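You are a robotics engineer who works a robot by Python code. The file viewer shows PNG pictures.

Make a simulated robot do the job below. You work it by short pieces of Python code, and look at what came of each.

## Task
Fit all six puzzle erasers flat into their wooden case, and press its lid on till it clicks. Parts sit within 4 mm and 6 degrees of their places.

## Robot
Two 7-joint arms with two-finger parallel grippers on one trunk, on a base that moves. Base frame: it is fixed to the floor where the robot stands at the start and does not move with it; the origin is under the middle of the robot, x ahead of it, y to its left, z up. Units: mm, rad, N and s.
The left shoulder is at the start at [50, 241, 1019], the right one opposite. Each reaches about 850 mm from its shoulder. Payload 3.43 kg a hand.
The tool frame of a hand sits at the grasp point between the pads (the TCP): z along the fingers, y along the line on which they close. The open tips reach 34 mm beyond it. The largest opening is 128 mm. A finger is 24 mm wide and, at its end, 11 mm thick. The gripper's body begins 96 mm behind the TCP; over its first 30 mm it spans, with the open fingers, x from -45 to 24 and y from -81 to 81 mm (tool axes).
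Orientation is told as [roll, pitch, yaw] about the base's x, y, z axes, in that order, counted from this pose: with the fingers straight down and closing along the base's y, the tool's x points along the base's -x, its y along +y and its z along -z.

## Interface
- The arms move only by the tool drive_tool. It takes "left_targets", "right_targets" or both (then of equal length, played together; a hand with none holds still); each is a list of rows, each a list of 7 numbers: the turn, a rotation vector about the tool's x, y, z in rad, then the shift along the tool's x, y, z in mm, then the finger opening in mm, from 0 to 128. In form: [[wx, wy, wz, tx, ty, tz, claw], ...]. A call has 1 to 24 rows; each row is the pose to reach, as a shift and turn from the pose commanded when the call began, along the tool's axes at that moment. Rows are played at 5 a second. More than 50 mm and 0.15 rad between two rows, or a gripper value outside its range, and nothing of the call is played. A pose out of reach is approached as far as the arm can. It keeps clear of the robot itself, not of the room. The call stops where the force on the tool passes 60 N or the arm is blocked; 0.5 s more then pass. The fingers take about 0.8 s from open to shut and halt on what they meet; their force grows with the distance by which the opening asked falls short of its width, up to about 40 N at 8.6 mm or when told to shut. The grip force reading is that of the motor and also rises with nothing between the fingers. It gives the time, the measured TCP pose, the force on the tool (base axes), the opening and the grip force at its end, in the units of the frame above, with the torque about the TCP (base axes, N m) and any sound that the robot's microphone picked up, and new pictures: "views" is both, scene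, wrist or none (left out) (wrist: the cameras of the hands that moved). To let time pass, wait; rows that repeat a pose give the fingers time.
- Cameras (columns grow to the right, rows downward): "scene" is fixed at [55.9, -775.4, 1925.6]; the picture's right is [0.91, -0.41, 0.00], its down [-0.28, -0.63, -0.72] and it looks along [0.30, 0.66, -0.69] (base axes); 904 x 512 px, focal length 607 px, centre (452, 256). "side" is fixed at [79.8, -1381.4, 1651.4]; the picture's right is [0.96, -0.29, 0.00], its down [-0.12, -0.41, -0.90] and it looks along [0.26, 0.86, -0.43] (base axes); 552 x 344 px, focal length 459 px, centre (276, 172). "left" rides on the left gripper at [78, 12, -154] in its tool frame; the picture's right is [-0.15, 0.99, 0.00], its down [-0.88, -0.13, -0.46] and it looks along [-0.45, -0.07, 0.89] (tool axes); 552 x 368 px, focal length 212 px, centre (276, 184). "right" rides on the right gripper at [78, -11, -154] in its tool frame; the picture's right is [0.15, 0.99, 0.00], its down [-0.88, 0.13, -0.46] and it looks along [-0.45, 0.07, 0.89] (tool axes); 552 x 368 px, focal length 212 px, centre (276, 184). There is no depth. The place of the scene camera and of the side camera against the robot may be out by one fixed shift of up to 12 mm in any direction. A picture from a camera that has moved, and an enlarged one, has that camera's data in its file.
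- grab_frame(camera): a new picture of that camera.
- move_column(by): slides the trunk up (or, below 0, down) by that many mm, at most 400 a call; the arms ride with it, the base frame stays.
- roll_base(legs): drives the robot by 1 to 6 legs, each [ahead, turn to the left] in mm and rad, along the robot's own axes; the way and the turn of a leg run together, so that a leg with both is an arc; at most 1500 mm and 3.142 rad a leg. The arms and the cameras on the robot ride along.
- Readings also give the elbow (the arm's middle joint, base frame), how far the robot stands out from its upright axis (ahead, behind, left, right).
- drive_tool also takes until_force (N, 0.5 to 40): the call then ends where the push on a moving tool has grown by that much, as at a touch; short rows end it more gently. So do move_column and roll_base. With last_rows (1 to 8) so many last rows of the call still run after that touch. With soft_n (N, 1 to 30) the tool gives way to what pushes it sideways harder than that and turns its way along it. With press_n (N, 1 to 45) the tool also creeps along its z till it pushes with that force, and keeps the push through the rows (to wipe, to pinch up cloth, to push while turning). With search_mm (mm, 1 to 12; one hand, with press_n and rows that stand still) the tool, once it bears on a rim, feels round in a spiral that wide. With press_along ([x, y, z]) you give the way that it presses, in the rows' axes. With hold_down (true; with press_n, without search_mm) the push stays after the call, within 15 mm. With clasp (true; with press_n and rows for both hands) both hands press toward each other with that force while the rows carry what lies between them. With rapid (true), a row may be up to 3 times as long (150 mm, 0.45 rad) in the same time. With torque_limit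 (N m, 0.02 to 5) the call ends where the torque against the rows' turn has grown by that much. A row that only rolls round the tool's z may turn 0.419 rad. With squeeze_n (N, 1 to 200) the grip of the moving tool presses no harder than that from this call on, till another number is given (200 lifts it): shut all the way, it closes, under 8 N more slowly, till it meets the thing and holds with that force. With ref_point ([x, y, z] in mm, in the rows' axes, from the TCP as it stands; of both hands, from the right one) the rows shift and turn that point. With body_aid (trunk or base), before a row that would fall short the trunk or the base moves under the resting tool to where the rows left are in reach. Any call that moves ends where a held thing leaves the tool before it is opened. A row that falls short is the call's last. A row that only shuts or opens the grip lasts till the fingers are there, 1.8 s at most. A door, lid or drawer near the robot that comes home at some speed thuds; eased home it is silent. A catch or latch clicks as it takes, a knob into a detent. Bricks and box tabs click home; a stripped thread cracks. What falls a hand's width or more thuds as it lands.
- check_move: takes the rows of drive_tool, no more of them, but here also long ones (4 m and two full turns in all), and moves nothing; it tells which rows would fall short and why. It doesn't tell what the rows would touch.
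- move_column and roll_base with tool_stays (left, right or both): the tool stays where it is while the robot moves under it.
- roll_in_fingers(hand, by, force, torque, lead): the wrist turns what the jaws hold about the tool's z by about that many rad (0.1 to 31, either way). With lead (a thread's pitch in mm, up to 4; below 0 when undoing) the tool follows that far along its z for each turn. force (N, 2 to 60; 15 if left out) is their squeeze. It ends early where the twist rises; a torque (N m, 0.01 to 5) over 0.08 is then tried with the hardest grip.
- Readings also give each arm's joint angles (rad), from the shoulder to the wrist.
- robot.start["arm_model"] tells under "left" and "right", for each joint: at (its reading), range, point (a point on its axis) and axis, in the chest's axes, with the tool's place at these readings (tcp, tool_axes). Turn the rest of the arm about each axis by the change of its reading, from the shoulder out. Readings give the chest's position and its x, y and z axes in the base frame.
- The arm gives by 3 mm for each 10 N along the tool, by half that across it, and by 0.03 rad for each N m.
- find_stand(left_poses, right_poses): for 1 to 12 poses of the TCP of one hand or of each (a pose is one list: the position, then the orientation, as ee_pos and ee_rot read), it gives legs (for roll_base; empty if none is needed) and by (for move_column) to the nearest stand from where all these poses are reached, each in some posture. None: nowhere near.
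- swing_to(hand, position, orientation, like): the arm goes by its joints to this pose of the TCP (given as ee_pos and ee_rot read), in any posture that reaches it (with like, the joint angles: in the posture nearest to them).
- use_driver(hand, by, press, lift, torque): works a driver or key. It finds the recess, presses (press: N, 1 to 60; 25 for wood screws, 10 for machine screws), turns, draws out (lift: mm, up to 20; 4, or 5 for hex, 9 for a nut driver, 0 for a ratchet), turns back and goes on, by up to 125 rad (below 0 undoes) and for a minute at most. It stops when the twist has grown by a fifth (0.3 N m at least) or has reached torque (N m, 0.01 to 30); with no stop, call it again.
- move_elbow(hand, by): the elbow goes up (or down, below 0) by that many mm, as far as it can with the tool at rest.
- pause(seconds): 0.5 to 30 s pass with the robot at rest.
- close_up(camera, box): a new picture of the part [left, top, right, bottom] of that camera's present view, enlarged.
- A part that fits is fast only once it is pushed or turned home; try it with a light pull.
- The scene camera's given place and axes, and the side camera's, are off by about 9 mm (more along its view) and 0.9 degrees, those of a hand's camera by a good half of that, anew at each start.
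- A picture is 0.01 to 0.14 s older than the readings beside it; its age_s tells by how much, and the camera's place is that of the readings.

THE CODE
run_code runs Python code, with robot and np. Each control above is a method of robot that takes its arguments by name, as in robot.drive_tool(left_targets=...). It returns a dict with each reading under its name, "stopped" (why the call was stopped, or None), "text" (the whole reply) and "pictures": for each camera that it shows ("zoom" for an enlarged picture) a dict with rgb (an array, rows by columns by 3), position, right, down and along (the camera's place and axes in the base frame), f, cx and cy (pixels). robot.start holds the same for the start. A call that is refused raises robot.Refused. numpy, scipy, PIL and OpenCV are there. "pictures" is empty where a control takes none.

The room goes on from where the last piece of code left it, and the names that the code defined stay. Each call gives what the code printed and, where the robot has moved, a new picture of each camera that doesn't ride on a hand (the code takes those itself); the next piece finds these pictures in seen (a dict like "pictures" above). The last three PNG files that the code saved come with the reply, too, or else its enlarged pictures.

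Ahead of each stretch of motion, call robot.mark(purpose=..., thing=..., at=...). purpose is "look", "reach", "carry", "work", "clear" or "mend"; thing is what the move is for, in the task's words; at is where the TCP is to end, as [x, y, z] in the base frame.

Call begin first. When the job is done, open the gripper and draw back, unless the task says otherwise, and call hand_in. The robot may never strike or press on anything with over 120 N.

Request:
begin()

```text
The code runs in /workdir/runs/start0.
time_s: 0.0
left_ee_pos: [407.8, 168.4, 1038.6]
left_ee_rot: [0.002, -0.002, 0.0]
left_ft_force: [-0.1, -0.2, -0.2]
left_torque: [-0.01, 0.02, 0.04]
left_opening: 127.9
left_grasp_force: 0.0
left_joint angles: [2.032, 0.627, -1.349, 1.642, -1.124, 2.011, -1.983]
left_elbow: [283.2, 408.7, 1138.7]
right_ee_pos: [456.7, -222.9, 1020.0]
right_ee_rot: [0.001, 0.001, 0.0]
right_ft_force: [-0.1, 0.0, -0.6]
right_torque: [0.01, -0.02, -0.05]
right_opening: 127.9
right_grasp_force: 0.0
right_joint angles: [1.979, 0.696, -1.398, 1.517, -1.255, 2.011, -2.224]
right_elbow: [276.6, -424.2, 1122.8]
trunk travel left (down, up): [-190.0, 211.0]
robot x, y, heading: [-2.3, 1.1, -0.001]
stands out: [504.0, 280.0, 475.0, 492.0]
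chest position: [1.0, -0.4, 1018.2]
chest axes: [[1.0, 0.0, 0.0], [0.0, 1.0, 0.0], [0.0, 0.0, 1.0]]
at 0 s; pictures: scene, side
```

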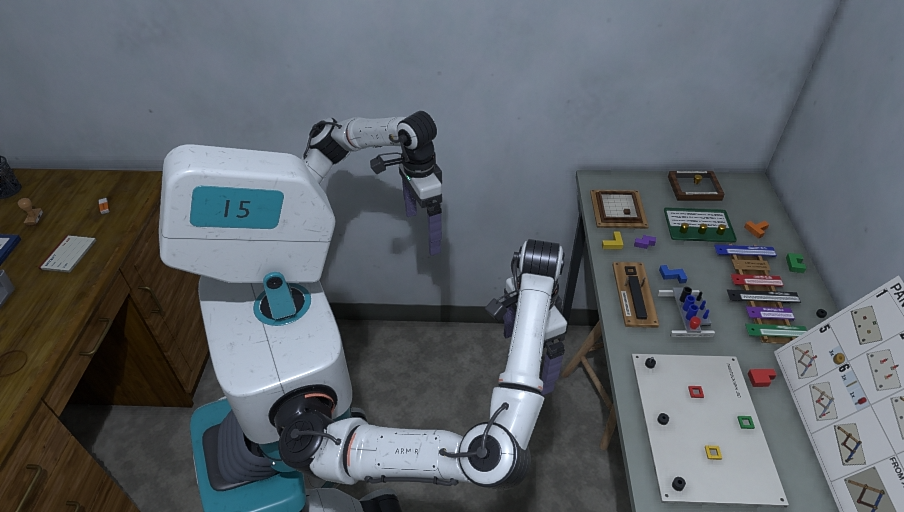

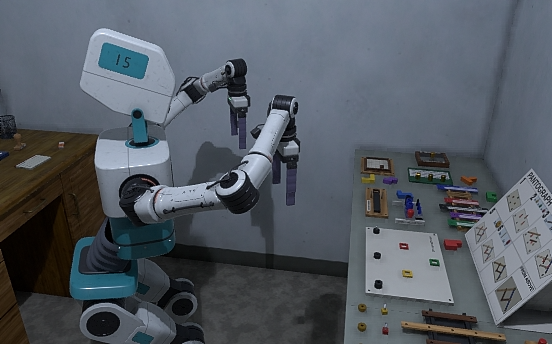

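```python
print(robot.start.keys())
print(robot.start['arm_model'])
for k,v in robot.start['pictures'].items():
    print(k,{a:(b if a!='rgb' else b.shape) for a,b in v.items()})
r=robot.close_up(camera='scene',box=[570,160,830,350])
r2=robot.close_up(camera='scene',box=[580,175,680,260])
r3=robot.close_up(camera='scene',box=[650,160,780,250])
print(r['text'])
print(r['pictures']['zoom']['rgb'].shape)
```

```text
dict_keys(['stopped', 'text', 'time_s', 'left_ee_pos', 'left_ee_rot', 'left_ft_force', 'left_torque', 'left_opening', 'left_grasp_force', 'left_joint angles', 'left_elbow', 'right_ee_pos', 'right_ee_rot', 'right_ft_force', 'right_torque', 'right_opening', 'right_grasp_force', 'right_joint angles', 'right_elbow', 'trunk travel left (down, up)', 'robot x, y, heading', 'stands out', 'chest position', 'chest axes', 'pictures', 'arm_model'])
{'left': {'at': [2.03174, 0.62675, -1.34844, 1.64166, -1.12347, 2.00992, -1.98182], 'range': [[-1.15192, 2.96706], [-0.40143, 2.56563], [-2.56563, 2.56563], [0.03491, 2.51327], [-2.86234, 2.86234], [-2.00713, 2.00713], [-3.00197, 3.00197]], 'point': [[50.0, 176.8, 0.0], [50.0, 241.2, 0.0], [117.5, 295.7, 33.5], [283.2, 407.1, 120.7], [333.0, 338.1, 169.4], [406.8, 168.9, 256.1], [406.8, 168.9, 201.1]], 'axis': [[0.0, -1.0, 0.0], [-0.4447, 0.0, 0.8957], [-0.7255, -0.5865, -0.3602], [0.5496, -0.1787, -0.8161], [-0.3619, 0.8296, -0.4253], [0.9166, 0.3998, -0.0002], [0.0001, 0.0002, 1.0]], 'slides': [False, False, False, False, False, False, False], 'tcp': [406.8, 168.8, 20.1], 'tool_axes': [[-1.0, -0.0001, 0.0001], [-0.0001, 1.0, -0.0002], [-0.0001, -0.0002, -1.0]]}, 'right': {'at': [1.9792, 0.69656, -1.39766, 1.51599, -1.25419, 2.00992, -2.22303], 'range': [[-1.15192, 2.96706], [-0.40143, 2.56563], [-2.56563, 2.56563], [0.03491, 2.51327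], [-2.86234, 2.86234], [-2.00713, 2.00713], [-3.00197, 3.00197]], 'point': [[50.0, -176.7, 0.0], [50.0, -241.1, 0.0], [115.5, -300.8, 28.3], [278.5, -424.9, 102.6], [344.7, -369.5, 149.1], [456.8, -222.8, 235.8], [456.8, -222.8, 180.8]], 'axis': [[0.0, -1.0, 0.0], [0.3972, 0.0, -0.9177], [0.704, -0.6416, 0.3047], [-0.4927, -0.1322, 0.8601], [0.5494, 0.7193, 0.4252], [-0.7947, 0.607, 0.0], [0.0001, 0.0, -1.0]], 'slides': [False, False, False, False, False, False, False], 'tcp': [456.8, -222.8, -0.2], 'tool_axes': [[-1.0, 0.0001, -0.0001], [0.0001, 1.0, 0.0], [0.0001, 0.0, -1.0]]}}
scene {'position': array([  55.9, -775.4, 1925.6]), 'right': array([ 0.9116, -0.411 ,  0.    ]), 'down': array([-0.2849, -0.6319, -0.7208]), 'along': array([ 0.2963,  0.6571, -0.6931]), 'f': 606.8, 'cx': 452.0, 'cy': 256.0, 'age_s': 0.098, 'rgb': (512, 904, 3)}
right {'position': array([ 379.7, -233.7, 1173.5]), 'right': array([-1.482e-01,  9.889e-01,  1.000e-04]), 'down': array([0.8806, 0.1319, 0.4552]), 'along': array([ 0.4502,  0.0676, -0.8904]), 'f': 212.3, 'cx': 276.0, 'cy': 184.0, 'age_s': 0.08, 'rgb': (368, 552, 3)}
left {'position': array([ 329.4,  179.8, 1192.9]), 'right': array([1.477e-01, 9.890e-01, 4.000e-04]), 'down': array([ 0.881 , -0.1317,  0.4545]), 'along': array([ 0.4495, -0.0668, -0.8907]), 'f': 212.3, 'cx': 276.0, 'cy': 184.0, 'age_s': 0.083, 'rgb': (368, 552, 3)}
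side {'position': array([   79.8, -1381.4,  1651.4]), 'right': array([ 0.9569, -0.2903,  0.    ]), 'down': array([-0.1244, -0.4102, -0.9035]), 'along': array([ 0.2623,  0.8646, -0.4286]), 'f': 458.8, 'cx': 276.0, 'cy': 172.0, 'age_s': 0.099, 'rgb': (344, 552, 3)}
2.69 times; it has an f, cx and cy of its own
(512, 904, 3)
at 0 s; pictures: 002_zoom.png, 003_zoom.png, 004_zoom.png
```

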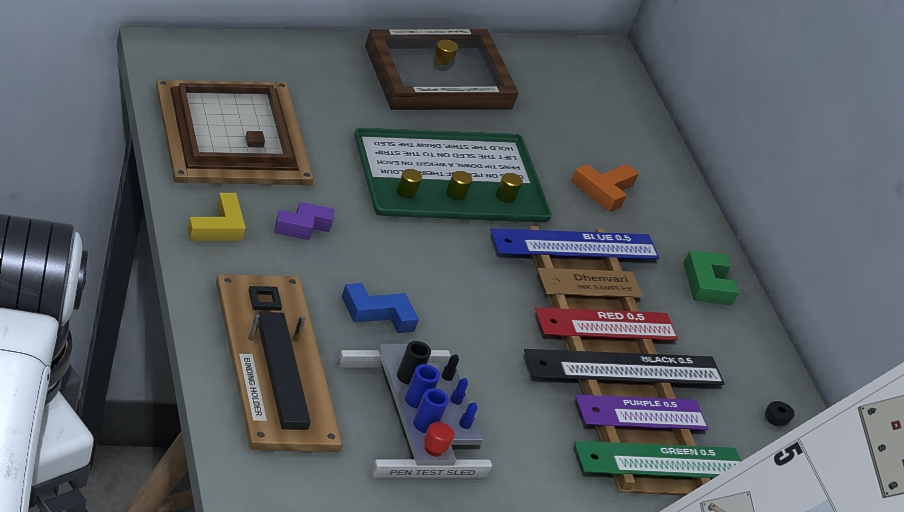

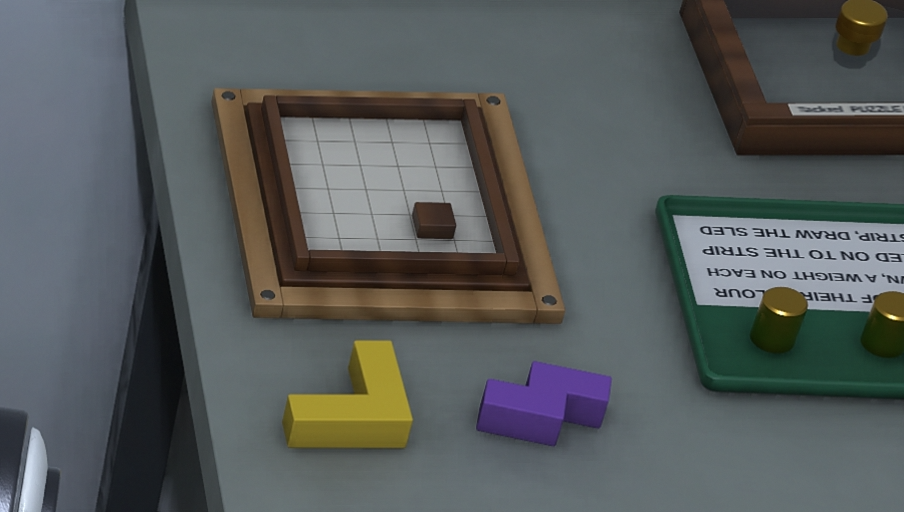

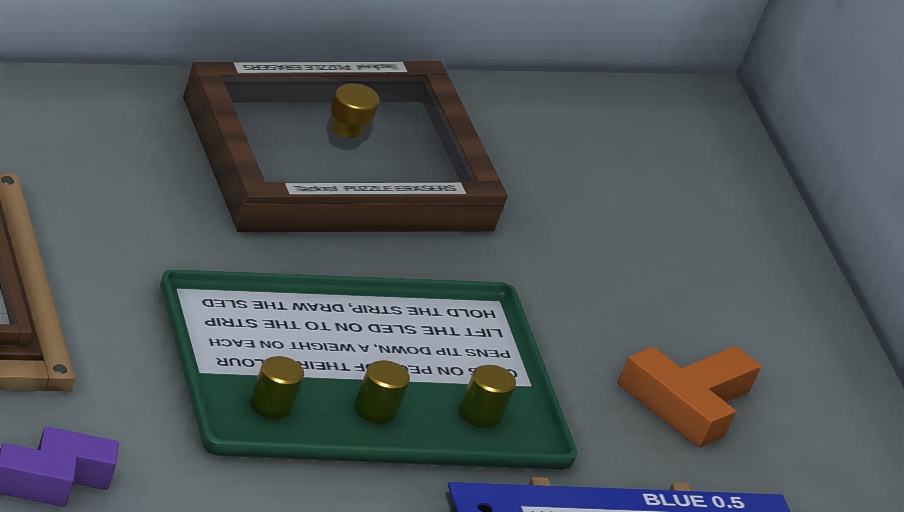

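```python
from PIL import Image, ImageDraw
import cv2
Z={}
def cu(name,cam,box):
    r=robot.close_up(camera=cam,box=box); Z[name]=r['pictures']['zoom']; return Z[name]
def save(name,p):
    Image.fromarray(p['rgb'] if isinstance(p,dict) else p).save(name+'.png')
cu('case','scene',[585,185,657,232]);
cu('blue','scene',[645,255,705,292]);
cu('green','scene',[765,245,825,282]);
cu('red','scene',[733,360,793,397]);
cu('orange','scene',[727,212,787,249]);
cu('yp','scene',[597,222,665,260]);
for k,v in Z.items(): print(k,v['rgb'].shape,v['f'],v['cx'],v['cy'])
save('a',Z['case'])
def stack(ims,axis=1):
    h=max(i.shape[1-axis] for i in ims)
    out=[]
    for i in ims:
        pad=[(0,0)]*3; pad[1-axis]=(0,h-i.shape[1-axis]); out.append(np.pad(i,pad))
    return np.concatenate(out,axis)
save('b',stack([Z['blue']['rgb'],Z['green']['rgb']],0))
save('c',stack([Z['red']['rgb'],Z['orange']['rgb']],0))
```

```text
case (512, 904, 3) 6610.7 -1389.0 773.4
blue (512, 904, 3) 8397.4 -2633.8 13.8
green (512, 904, 3) 8397.4 -4294.4 152.2
red (512, 904, 3) 8397.4 -3851.6 -1439.1
orange (512, 904, 3) 8397.4 -3768.5 608.9
yp (512, 904, 3) 8067.5 -1927.6 455.4
at 0 s; pictures: a.png, b.png, c.png
```

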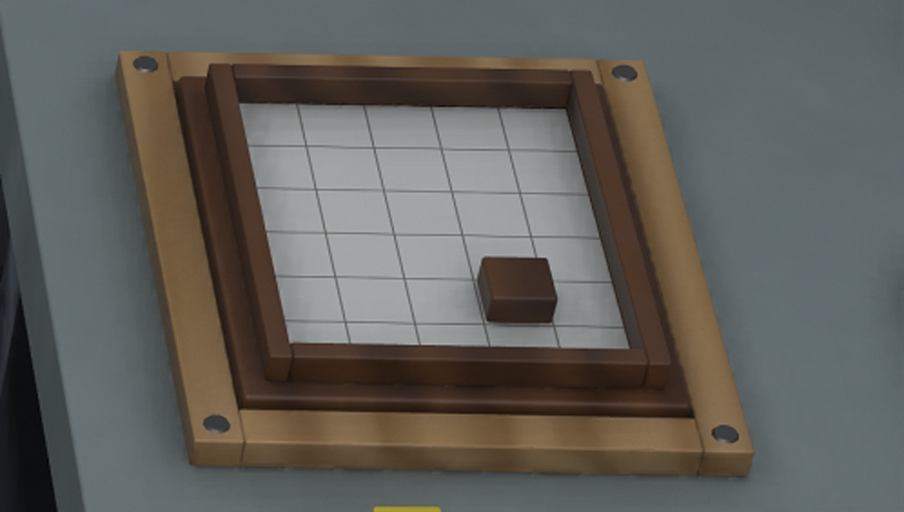

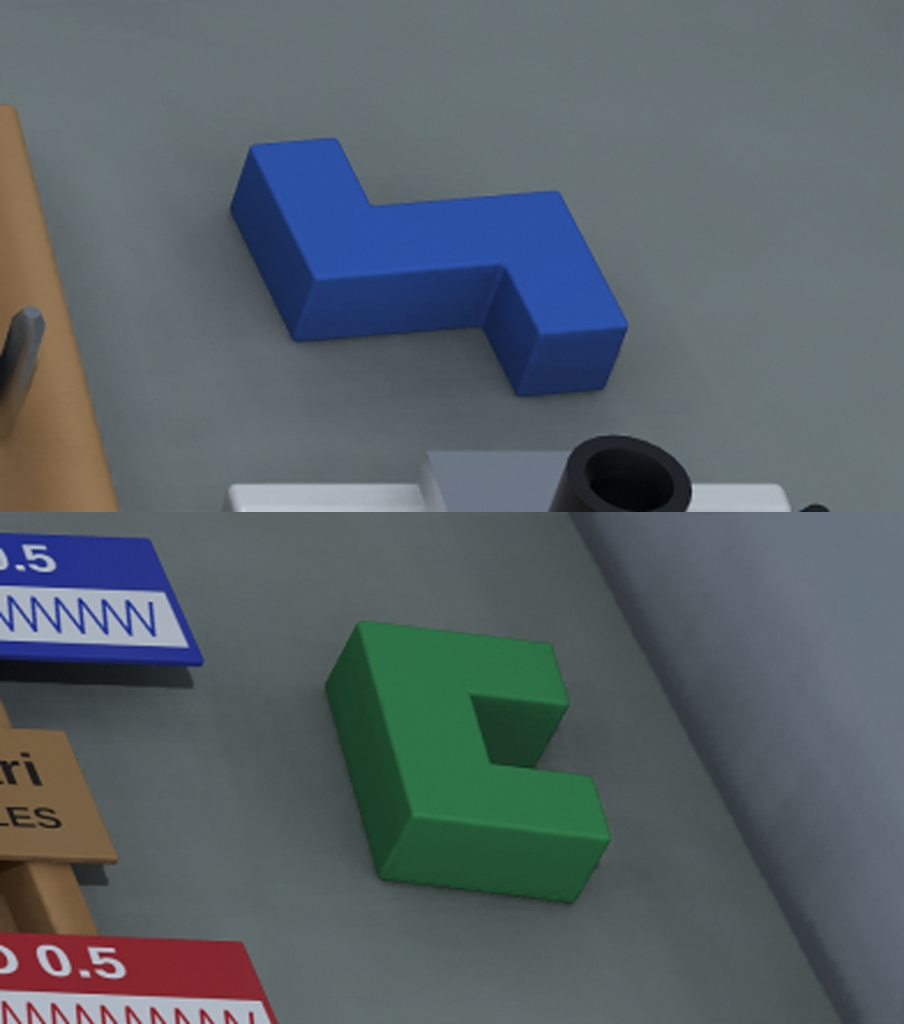

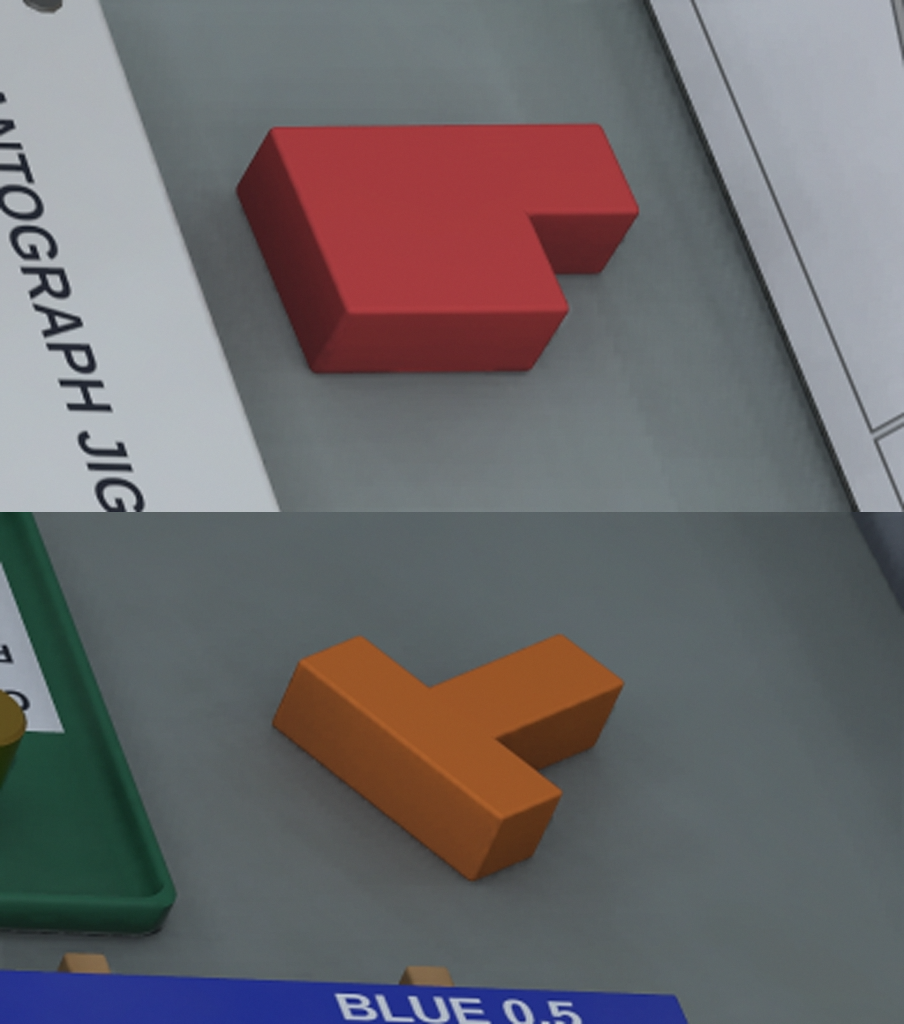

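```python
cu('s_all','side',[350,140,510,260]);
cu('s_case','side',[353,150,413,190]);
save('a',Z['s_all']); save('b',stack([Z['s_case']['rgb'],Z['yp']['rgb']],0))
save('c',stack([robot.start['pictures']['left']['rgb'],robot.start['pictures']['right']['rgb']],0))
print(Z['s_all']['rgb'].shape)
```

```text
(344, 552, 3)
at 0 s; pictures: a.png, b.png, c.png
```

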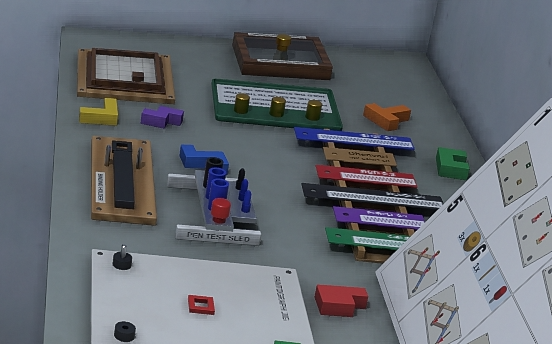

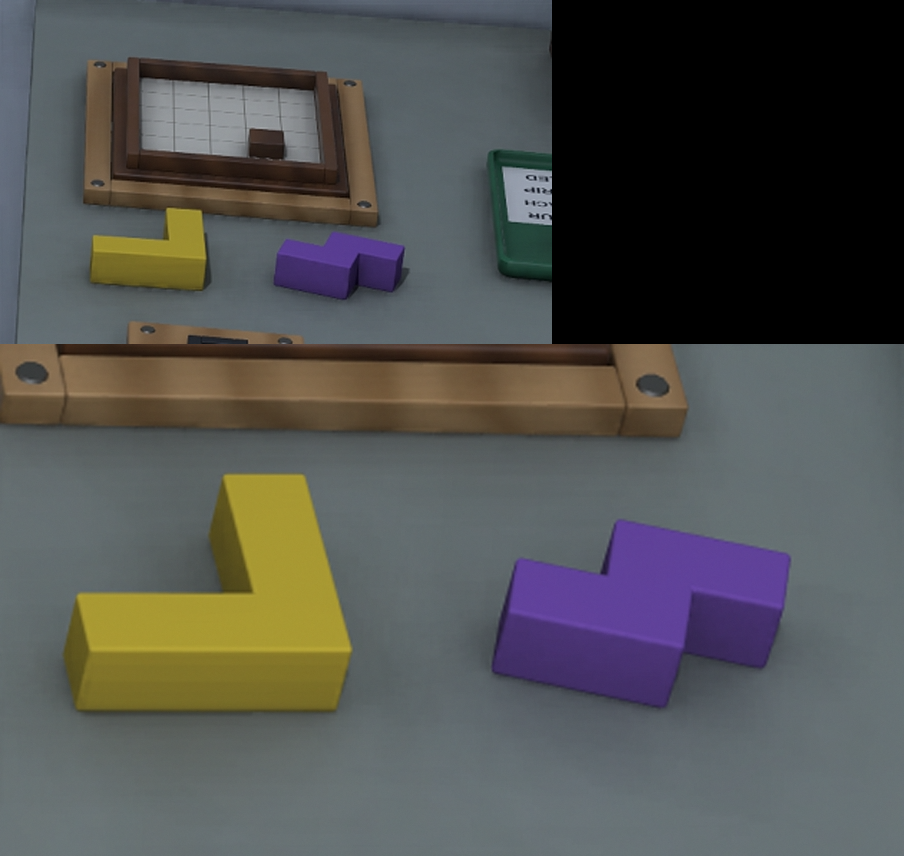

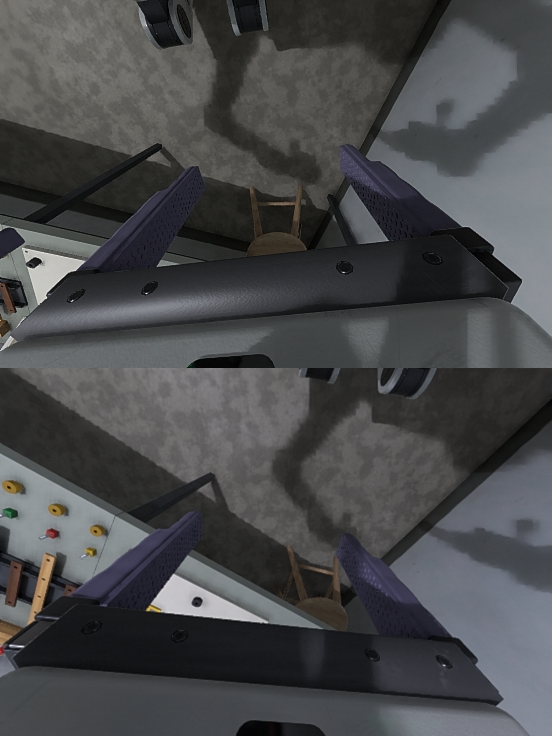

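```python
np.set_printoptions(precision=2,suppress=True,linewidth=150)
def ray(p,u,v):
    d=np.array(p['along'])+np.array(p['right'])*(u-p['cx'])/p['f']+np.array(p['down'])*(v-p['cy'])/p['f']
    return np.array(p['position'],float),d/np.linalg.norm(d)
def onz(p,u,v,z):
    o,d=ray(p,u,v); return o+d*(z-o[2])/d[2]
def proj(p,X):
    X=np.atleast_2d(X)-np.array(p['position']); z=X@np.array(p['along'])
    return np.stack([p['cx']+p['f']*(X@np.array(p['right']))/z,p['cy']+p['f']*(X@np.array(p['down']))/z],1)
def tri(*obs):
    A=np.zeros((3,3));b=np.zeros(3);R=[]
    for p,u,v in obs:
        o,d=ray(p,u,v);M=np.eye(3)-np.outer(d,d);A+=M;b+=M@o;R.append((o,M))
    X=np.linalg.solve(A,b)
    return X,[np.linalg.norm(M@(X-o)) for o,M in R]
S0=robot.start['pictures']
scr=[]
for a,b in [((145,64),(99.5,65)),((624,73),(350,83.5)),((725,433),(364,204.5)),((216,423),(97.5,183.5))]:
    X,e=tri((Z['case'],*a),(Z['s_case'],*b)); print(X,e); scr.append(X)
for a,b in [((224,131),(167,209)),((349,305),(207,259)),((78,250),(93,236)),((790,211),(404,246))]:
    print(tri((Z['yp'],*a),(Z['s_case'],*b)))
def topdown(p,z,x0,x1,y0,y1,s,R=np.eye(2),o=np.zeros(2)):
    # image: up=+x, left=+y
    xs=np.arange(x1,x0,-1/s);ys=np.arange(y1,y0,-1/s)
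    YY,XX=np.meshgrid(ys,xs)
    P=np.stack([XX.ravel(),YY.ravel()],1)@R.T+o
    uv=proj(p,np.c_[P,np.full(len(P),z)]).astype(np.float32)-0.5
    return cv2.remap(p['rgb'],uv[:,0].reshape(XX.shape),uv[:,1].reshape(XX.shape),cv2.INTER_CUBIC)
cu('under','scene',[500,230,700,512]); save('a',Z['under'])
cu('s_under','side',[200,170,480,344]); save('b',Z['s_under'])
print('wall base',onz(S0['scene'],340,319,0),onz(S0['scene'],590,325,0))
print('wall base side',onz(S0['side'],200,260,0),onz(S0['side'],345,270,0))
print('wall base L',onz(S0['left'],445,5,0),onz(S0['left'],365,150,0))
print('legs L',onz(S0['left'],160,146,0),onz(S0['left'],330,196,0),'stool',onz(S0['left'],251,187,0),onz(S0['left'],301,185,0))
print('legs R',onz(S0['right'],212,476-368,0),'stool',onz(S0['right'],290,546-368,0),onz(S0['right'],338,552-368,0))
```

```text
[1036.91  375.86  798.33] [np.float64(3.6226515361471274), np.float64(3.6226515361473473)]
[1158.37  321.27  795.01] [np.float64(3.6378516007232493), np.float64(3.6378516007236397)]
[1089.48  185.97  794.59] [np.float64(3.9398996195373663), np.float64(3.93989961953737)]
[968.67 241.07 797.72] [np.float64(3.7501063340354412), np.float64(3.7501063340354617)]
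(array([980.62, 190.22, 805.1 ]), [np.float64(3.7367951440659217), np.float64(3.736795144066086)])
(array([974.03, 136.42, 803.74]), [np.float64(3.4402668685523214), np.float64(3.4402668685519946)])
(array([930.51, 170.77, 806.42]), [np.float64(3.8503533095525557), np.float64(3.850353309552681)])
(array([1074.11,  122.91,  803.18]), [np.float64(3.9137137167349314), np.float64(3.913713716734917)])
wall base [302.79 897.99   0.  ] [1226.62  446.39    0.  ]
wall base side [299.1  906.84   0.  ] [1088.4   566.85    0.  ]
wall base L [164.8  958.65   0.  ] [787.98 636.61   0.  ]
legs L [ 588.41 -536.25    0.  ] [1069.86  424.36    0.  ] stool [929.08 -69.92   0.  ] [961.81 245.64  -0.  ]
legs R [ 579.82 -543.1     0.  ] stool [919.56 -66.     0.  ] [916.02 236.03   0.  ]
at 0 s; pictures: a.png, b.png
```

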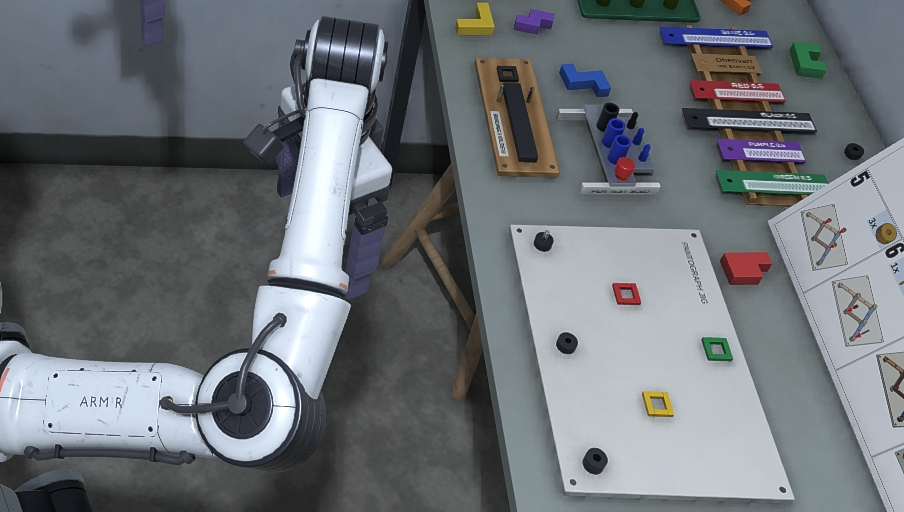

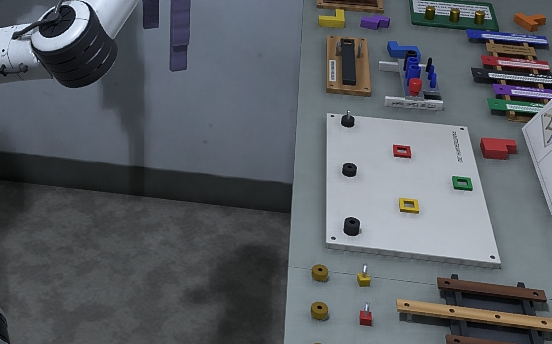

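```python
zt=785
e1=onz(S0['scene'],577,171,zt);e2=onz(S0['scene'],633,511,zt);e3=onz(S0['scene'],766,172,zt)
print(e1,e2,e3,np.degrees(np.arctan2(*(e1-e2)[[1,0]])),np.degrees(np.arctan2(*(e3-e1)[[1,0]])))
TH=np.radians(-24.5)
def R2(a): return np.array([[np.cos(a),-np.sin(a)],[np.sin(a),np.cos(a)]])
RT=R2(TH)
def T(X): X=np.array(X,float); return np.r_[RT.T@X[:2],X[2:]]
def B(X): X=np.array(X,float); return np.r_[RT@X[:2],X[2:]]
print(T(e1),T(e2),T(e3))
print('wall',T([302,898]),T([1226,446]),T([165,958]),T([788,636]))
print('legs',T([585,-540]),T([1070,424]),'stool',T(onz(Z['under'],386,265,0)),T(onz(Z['under'],458,397,0)),T([925,-68]),T([940,240]))
cu('tab','scene',[560,160,904,420])
im=topdown(Z['tab'],zt+15,600,1400,0,950,1.1,RT)
im=Image.fromarray(im);d=ImageDraw.Draw(im)
for u in range(600,1400,100):
    d.line([(0,(1400-u)*1.1),(15,(1400-u)*1.1)],fill='yellow');d.text((16,(1400-u)*1.1-10),str(u),fill='yellow')
for v in range(0,950,100):
    d.line([((950-v)*1.1,0),((950-v)*1.1,15)],fill='yellow');d.text(((950-v)*1.1-20,16),str(v),fill='yellow')
im.save('a.png')
cu('sign','scene',[740,250,904,512]);cu('s_sign','side',[430,160,552,344]);save('b',stack([Z['sign']['rgb'],Z['s_sign']['rgb']],0))
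cu('s_robot','side',[40,200,240,344]);save('c',Z['s_robot'])
```

```text
[1065.26  497.76  785.  ] [ 569.5 -467.4  785. ] [1608.17  247.12  785.  ] 62.81273853593883 -24.781147335376854
[762.92 894.7  785.  ] [ 712.05 -189.15  785.  ] [1360.9   891.77  785.  ]
wall [-97.59 942.38] [930.66 914.26] [-247.13  940.17] [453.3  905.51]
legs [ 756.26 -248.78] [797.83 829.55] stool [791.02 664.65   0.  ] [888.99 365.58   0.  ] [869.91 321.71] [755.84 608.2 ]
at 0 s; pictures: a.png, b.png, c.png
```

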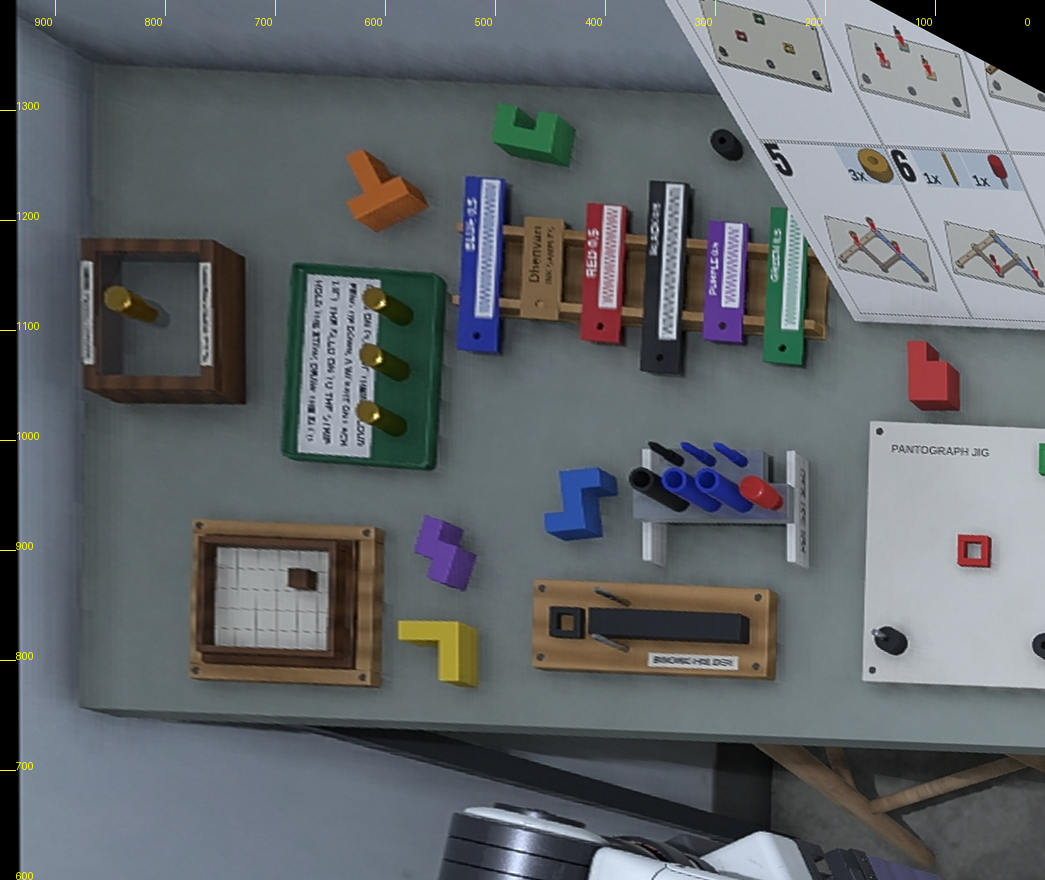

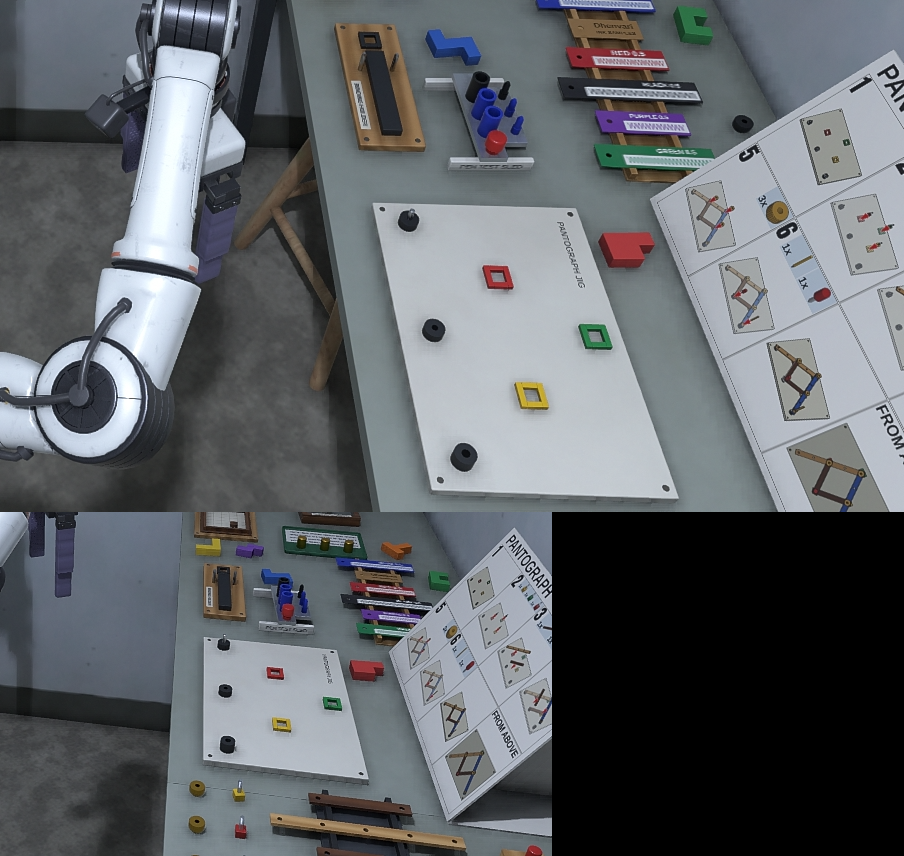

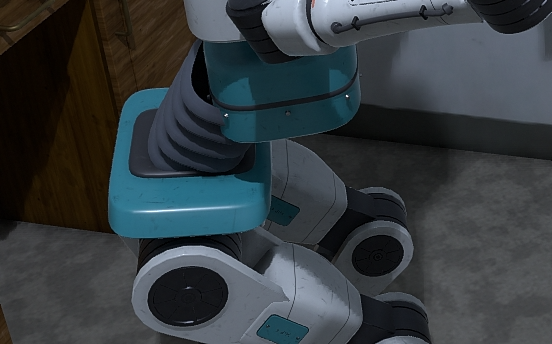

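```python
TH=np.radians(-26.5);RT=R2(TH)
from scipy.optimize import least_squares
tops={'blue':(Z['blue'],[(251,145),(336,138),(371,205),(558,190),(628,325),(538,333),(504,264),(315,279)],[(0,(231,209)),(7,(295,341)),(5,(518,396)),(4,(605,388))]),
'green':(Z['green'],[(359,621-512),(552,643-512),(569,704-512),(469,694-512),(490,763-512),(592,775-512),(611,840-512),(412,818-512)],[(0,(325,686-512)),(7,(379,879-512)),(6,(574,903-512))]),
'red':(Z['red'],[(272,128),(600,124),(640,212),(527,214),(569,310),(348,313)],[(0,(236,189)),(5,(312,373)),(4,(530,370))]),
'orange':(Z['orange'],[(300,661-512),(361,635-512),(430,687-512),(561,633-512),(624,682-512),(496,738-512),(563,792-512),(501,820-512)],[(0,(273,723-512)),(7,(472,881-512)),(6,(531,855-512))]),
'yellow':(Z['yp'],[(224,131),(305,131),(350,305),(90,306),(78,250),(251,249)],[(3,(77,367)),(2,(336,366)),(4,(65,312))]),
'purple':(Z['yp'],[(618,175),(791,210),(782,264),(692,247),(684,305),(506,269),(517,215),(606,231)],[(5,(492,327)),(4,(666,363)),(2,(765,322))])}
for k,(p,t,b) in tops.items():
    P=np.array([T(onz(p,u,v,805)) for u,v in t])
    hs=[]
    for i,(u,v) in b:
        X=B(P[i]); hs.append(least_squares(lambda h:proj(p,X-[0,0,h[0]])[0]-[u,v],[20]).x[0])
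    print(k,P[:,:2].round(1).tolist(),np.linalg.norm(np.roll(P,-1,0)-P,axis=1),np.array(hs))
p=Z['case']
for uv in [(241,103),(567,108),(298,104),(500,107),(346,322),(556,326),(207,64),(591,71),(671,364),(268,360),(233,79),(572,84),(644,349),(291,343)]:
    print(uv,T(onz(p,*uv,795)),T(onz(p,*uv,805)))
print(T(e1),T(e2),T(e3))
print('wall',T([302,898]),T([1226,446]),T([165,958]),T([788,636]))
print('legs',T([585,-540]),T([1070,424]),'stool',T(onz(Z['under'],386,265,0)),T(onz(Z['under'],458,397,0)))
for a,b in [((650,200),(389,648-512)),((895,51),(514,528-512))]:
    X,e=tri((Z['sign'],*a),(Z['s_sign'],*b));print('sign',T(X),e)
```

```text
blue [[898.2, 481.0], [914.7, 483.5], [917.4, 465.7], [953.5, 471.1], [958.2, 435.9], [941.0, 433.2], [938.8, 451.0], [902.7, 445.7]] [16.69 18.02 36.48 35.49 17.37 17.95 36.5  35.6 ] [17.21 16.64 16.71 16.92]
green [[1250.3, 542.7], [1285.3, 537.9], [1282.2, 520.8], [1264.0, 522.9], [1261.1, 503.9], [1279.2, 501.3], [1276.2, 483.8], [1240.8, 488.3]] [35.34 17.32 18.24 19.23 18.33 17.83 35.61 55.21] [17.55 16.44 17.14]
red [[1029.2, 157.1], [1082.4, 160.0], [1082.9, 143.0], [1064.7, 141.9], [1065.3, 123.7], [1030.1, 121.8]] [53.19 17.   18.21 18.2  35.18 35.37] [16.98 16.7  16.84]
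orange [[1175.4, 663.2], [1190.4, 672.0], [1199.3, 656.1], [1231.6, 674.2], [1239.3, 659.2], [1207.6, 640.7], [1215.7, 624.6], [1200.5, 615.5]] [17.37 18.23 37.   16.9  36.7  18.02 17.67 53.9 ] [16.87 16.6  17.34]
yellow [[796.5, 610.9], [813.5, 611.5], [814.1, 558.0], [760.9, 555.6], [760.9, 572.6], [796.5, 574.3]] [16.94 53.57 53.19 16.97 35.67 36.61] [17.15 17.08 17.45]
purple [[876.3, 600.2], [910.0, 590.7], [904.8, 573.9], [887.3, 578.4], [882.3, 560.6], [847.9, 570.2], [853.1, 586.9], [870.6, 582.7]] [35.05 17.54 18.04 18.49 35.71 17.52 17.98 18.45] [16.22 16.41 16.29]
(241, 103) [789.18 790.04 795.  ] [785.71 777.14 805.  ]
(567, 108) [878.65 791.31 795.  ] [874.38 778.39 805.  ]
(298, 104) [804.83 790.21 795.  ] [801.21 777.3  805.  ]
(500, 107) [860.27 791.04 795.  ] [856.17 778.12 805.  ]
(346, 322) [804.04 696.73 795.  ] [800.43 684.65 805.  ]
(556, 326) [859.49 697.24 795.  ] [855.39 685.16 805.  ]
(207, 64) [782.17 807.26 795.  ] [778.76 794.2  805.  ]
(591, 71) [888.19 808.23 795.  ] [883.83 795.17 805.  ]
(671, 364) [887.11 682.75 795.  ] [882.76 670.8  805.  ]
(268, 360) [781.13 680.25 795.  ] [777.73 668.32 805.  ]
(233, 79) [788.46 800.75 795.  ] [784.99 787.75 805.  ]
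(572, 84) [881.9  802.15 795.  ] [877.6  789.13 805.  ]
(644, 349) [881.11 688.64 795.  ] [876.82 676.63 805.  ]
(291, 343) [788.2  687.48 795.  ] [784.73 675.48 805.  ]
[731.23 920.78 785.  ] [ 718.22 -164.18  785.  ] [1328.95  938.72  785.  ]
wall [-130.42  938.4 ] [898.19 946.18] [-279.79  930.97] [421.43 920.78]
legs [ 764.48 -222.24] [768.39 856.88] stool [767.34 691.85   0.  ] [875.69 396.38   0.  ]
sign [1102.65  213.07  795.07] [np.float64(2.0793014354516197), np.float64(2.0793014354514967)]
sign [1261.76  218.8  1046.79] [np.float64(2.7896998188650524), np.float64(2.7896998188645976)]
at 0 s; pictures: none, as the robot has not moved
```

```python
shapes={'blue':[(0,2),(0,1),(1,1),(2,1),(2,0)],
'green':[(0,0),(0,1),(0,2),(1,0),(1,2)],
'red':[(0,0),(1,0),(0,1),(1,1),(2,1)],
'orange':[(0,0),(0,1),(0,2),(1,1),(2,1)],
'yellow':[(0,0),(1,0),(2,0),(2,1),(2,2)],
'purple':[(0,0),(1,0),(1,1),(2,1)]}
ang0={'blue':8.3,'green':-9,'red':2.3,'orange':29,'yellow':1.5,'purple':-16}
def rotc(c,k,fl=False):
    x,y=c
    if fl: y=-y
    for _ in range(k%4): x,y=-y,x
    return x,y
def solve(flip):
    free={(i,j) for i in range(5) for j in range(6)}-{(3,1)}
    sols=[]
    def rec(free,left,cur):
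        if not left: sols.append(dict(cur));return
        c=min(free)
        for n in left:
            seen_=set()
            for fl in ([False,True] if flip else [False]):
                for k in range(4):
                    cs=[rotc(q,k,fl) for q in shapes[n]];m=min(cs)
                    cs=[(x-m[0]+c[0],y-m[1]+c[1]) for x,y in cs]
                    fs=frozenset(cs)
                    if fs in seen_: continue
                    seen_.add(fs)
                    if fs<=free:
                        cur[n]=(k,fl,cs);rec(free-fs,[l for l in left if l!=n],cur);del cur[n]
    rec(free,list(shapes),{})
    return sols
def show(s):
    g={c:n[0].upper() for n,(k,fl,cs) in s.items() for c in cs}
    for i in range(4,-1,-1): print(' '.join(g.get((i,j),'#') for j in range(5,-1,-1)))
    print({n:(v[0],v[1]) for n,v in s.items()})
sols=solve(False)
for s in sols: show(s);print(s)
print('with flips',len(solve(True)))
for s in solve(True): show(s)
```

```text
R R R Y Y Y
R R B B # Y
G G B O P Y
G B B O P P
G G O O O P
{'purple': (0, False), 'orange': (0, False), 'green': (3, False), 'blue': (0, False), 'yellow': (0, False), 'red': (3, False)}
{'purple': (0, False, [(0, 0), (1, 0), (1, 1), (2, 1)]), 'orange': (0, False, [(0, 1), (0, 2), (0, 3), (1, 2), (2, 2)]), 'green': (3, False, [(0, 5), (1, 5), (2, 5), (0, 4), (2, 4)]), 'blue': (0, False, [(1, 4), (1, 3), (2, 3), (3, 3), (3, 2)]), 'yellow': (0, False, [(2, 0), (3, 0), (4, 0), (4, 1), (4, 2)]), 'red': (3, False, [(3, 5), (3, 4), (4, 5), (4, 4), (4, 3)])}
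with flips 1
R R R Y Y Y
R R B B # Y
G G B O P Y
G B B O P P
G G O O O P
{'purple': (0, False), 'orange': (0, False), 'green': (3, False), 'blue': (0, False), 'yellow': (0, False), 'red': (3, False)}
at 0 s; pictures: none, as the robot has not moved
```

```python
cu('g1','scene',[360,105,470,260]);cu('g2','side',[200,50,320,210]);cu('g3','side',[272,165,308,210]);cu('g4','scene',[415,205,455,260])
save('a',stack([Z['g1']['rgb'],stack([Z['g2']['rgb'],Z['g3']['rgb']],1)],0))
cu('lf','left',[150,125,400,230]);cu('lw','left',[120,0,300,80])
save('b',stack([Z['lf']['rgb'],Z['lw']['rgb'],Z['g4']['rgb']],0))
cu('corner','scene',[700,0,904,200]);cu('s_corner','side',[440,0,552,180])
save('c',stack([Z['corner']['rgb'],Z['s_corner']['rgb']],0))
for uv in [(140,20),(168,48),(192,35),(232,30),(250,34),(268,25)]: print(uv,onz(S0['left'],*uv,90))
for uv in [(300,375),(335,378),(380,385),(400,396),(432,385)]: print(uv,onz(S0['right'],uv[0],uv[1]-368,90))
def ony(p,u,v,y):
    o,d=ray(p,u,v); return o+d*(y-o[1])/d[1]
print('trunk',ony(S0['side'],172,150,-100),ony(S0['side'],174,245,-100),ony(S0['side'],174,245,0),ony(S0['scene'],352,400,-130),ony(S0['scene'],335,215,-100),ony(S0['side'],176,85,-100))
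print('knee',ony(S0['side'],103,320,-230),ony(S0['side'],178,307,150),ony(S0['side'],136,285,-170),ony(S0['side'],72,285,-170))
```

```text
(140, 20) [  40.21 -351.75   90.  ]
(168, 48) [ 152.12 -273.24   90.  ]
(192, 35) [ 122.23 -153.56   90.  ]
(232, 30) [130.43  20.54  90.  ]
(250, 34) [155.52  93.46  90.  ]
(268, 25) [136.   174.93  90.  ]
(300, 375) [ 123.11 -174.47   90.  ]
(335, 378) [111.52 -32.75  90.  ]
(380, 385) [106.23 155.36  90.  ]
(400, 396) [128.97 251.31  90.  ]
(432, 385) [ 74.72 365.59  90.  ]
trunk [ 149.07 -100.   1131.76] [ 123.96 -100.    802.41] [127.4    0.   736.16] [ 143.98 -130.    955.43] [ 177.08 -100.   1366.93] [ 178.32 -100.   1323.58]
knee [-109.85 -230.    666.46] [120.28 150.   331.79] [  -5.97 -170.    725.77] [-183.22 -170.    767.76]
at 0 s; pictures: a.png, b.png, c.png
```

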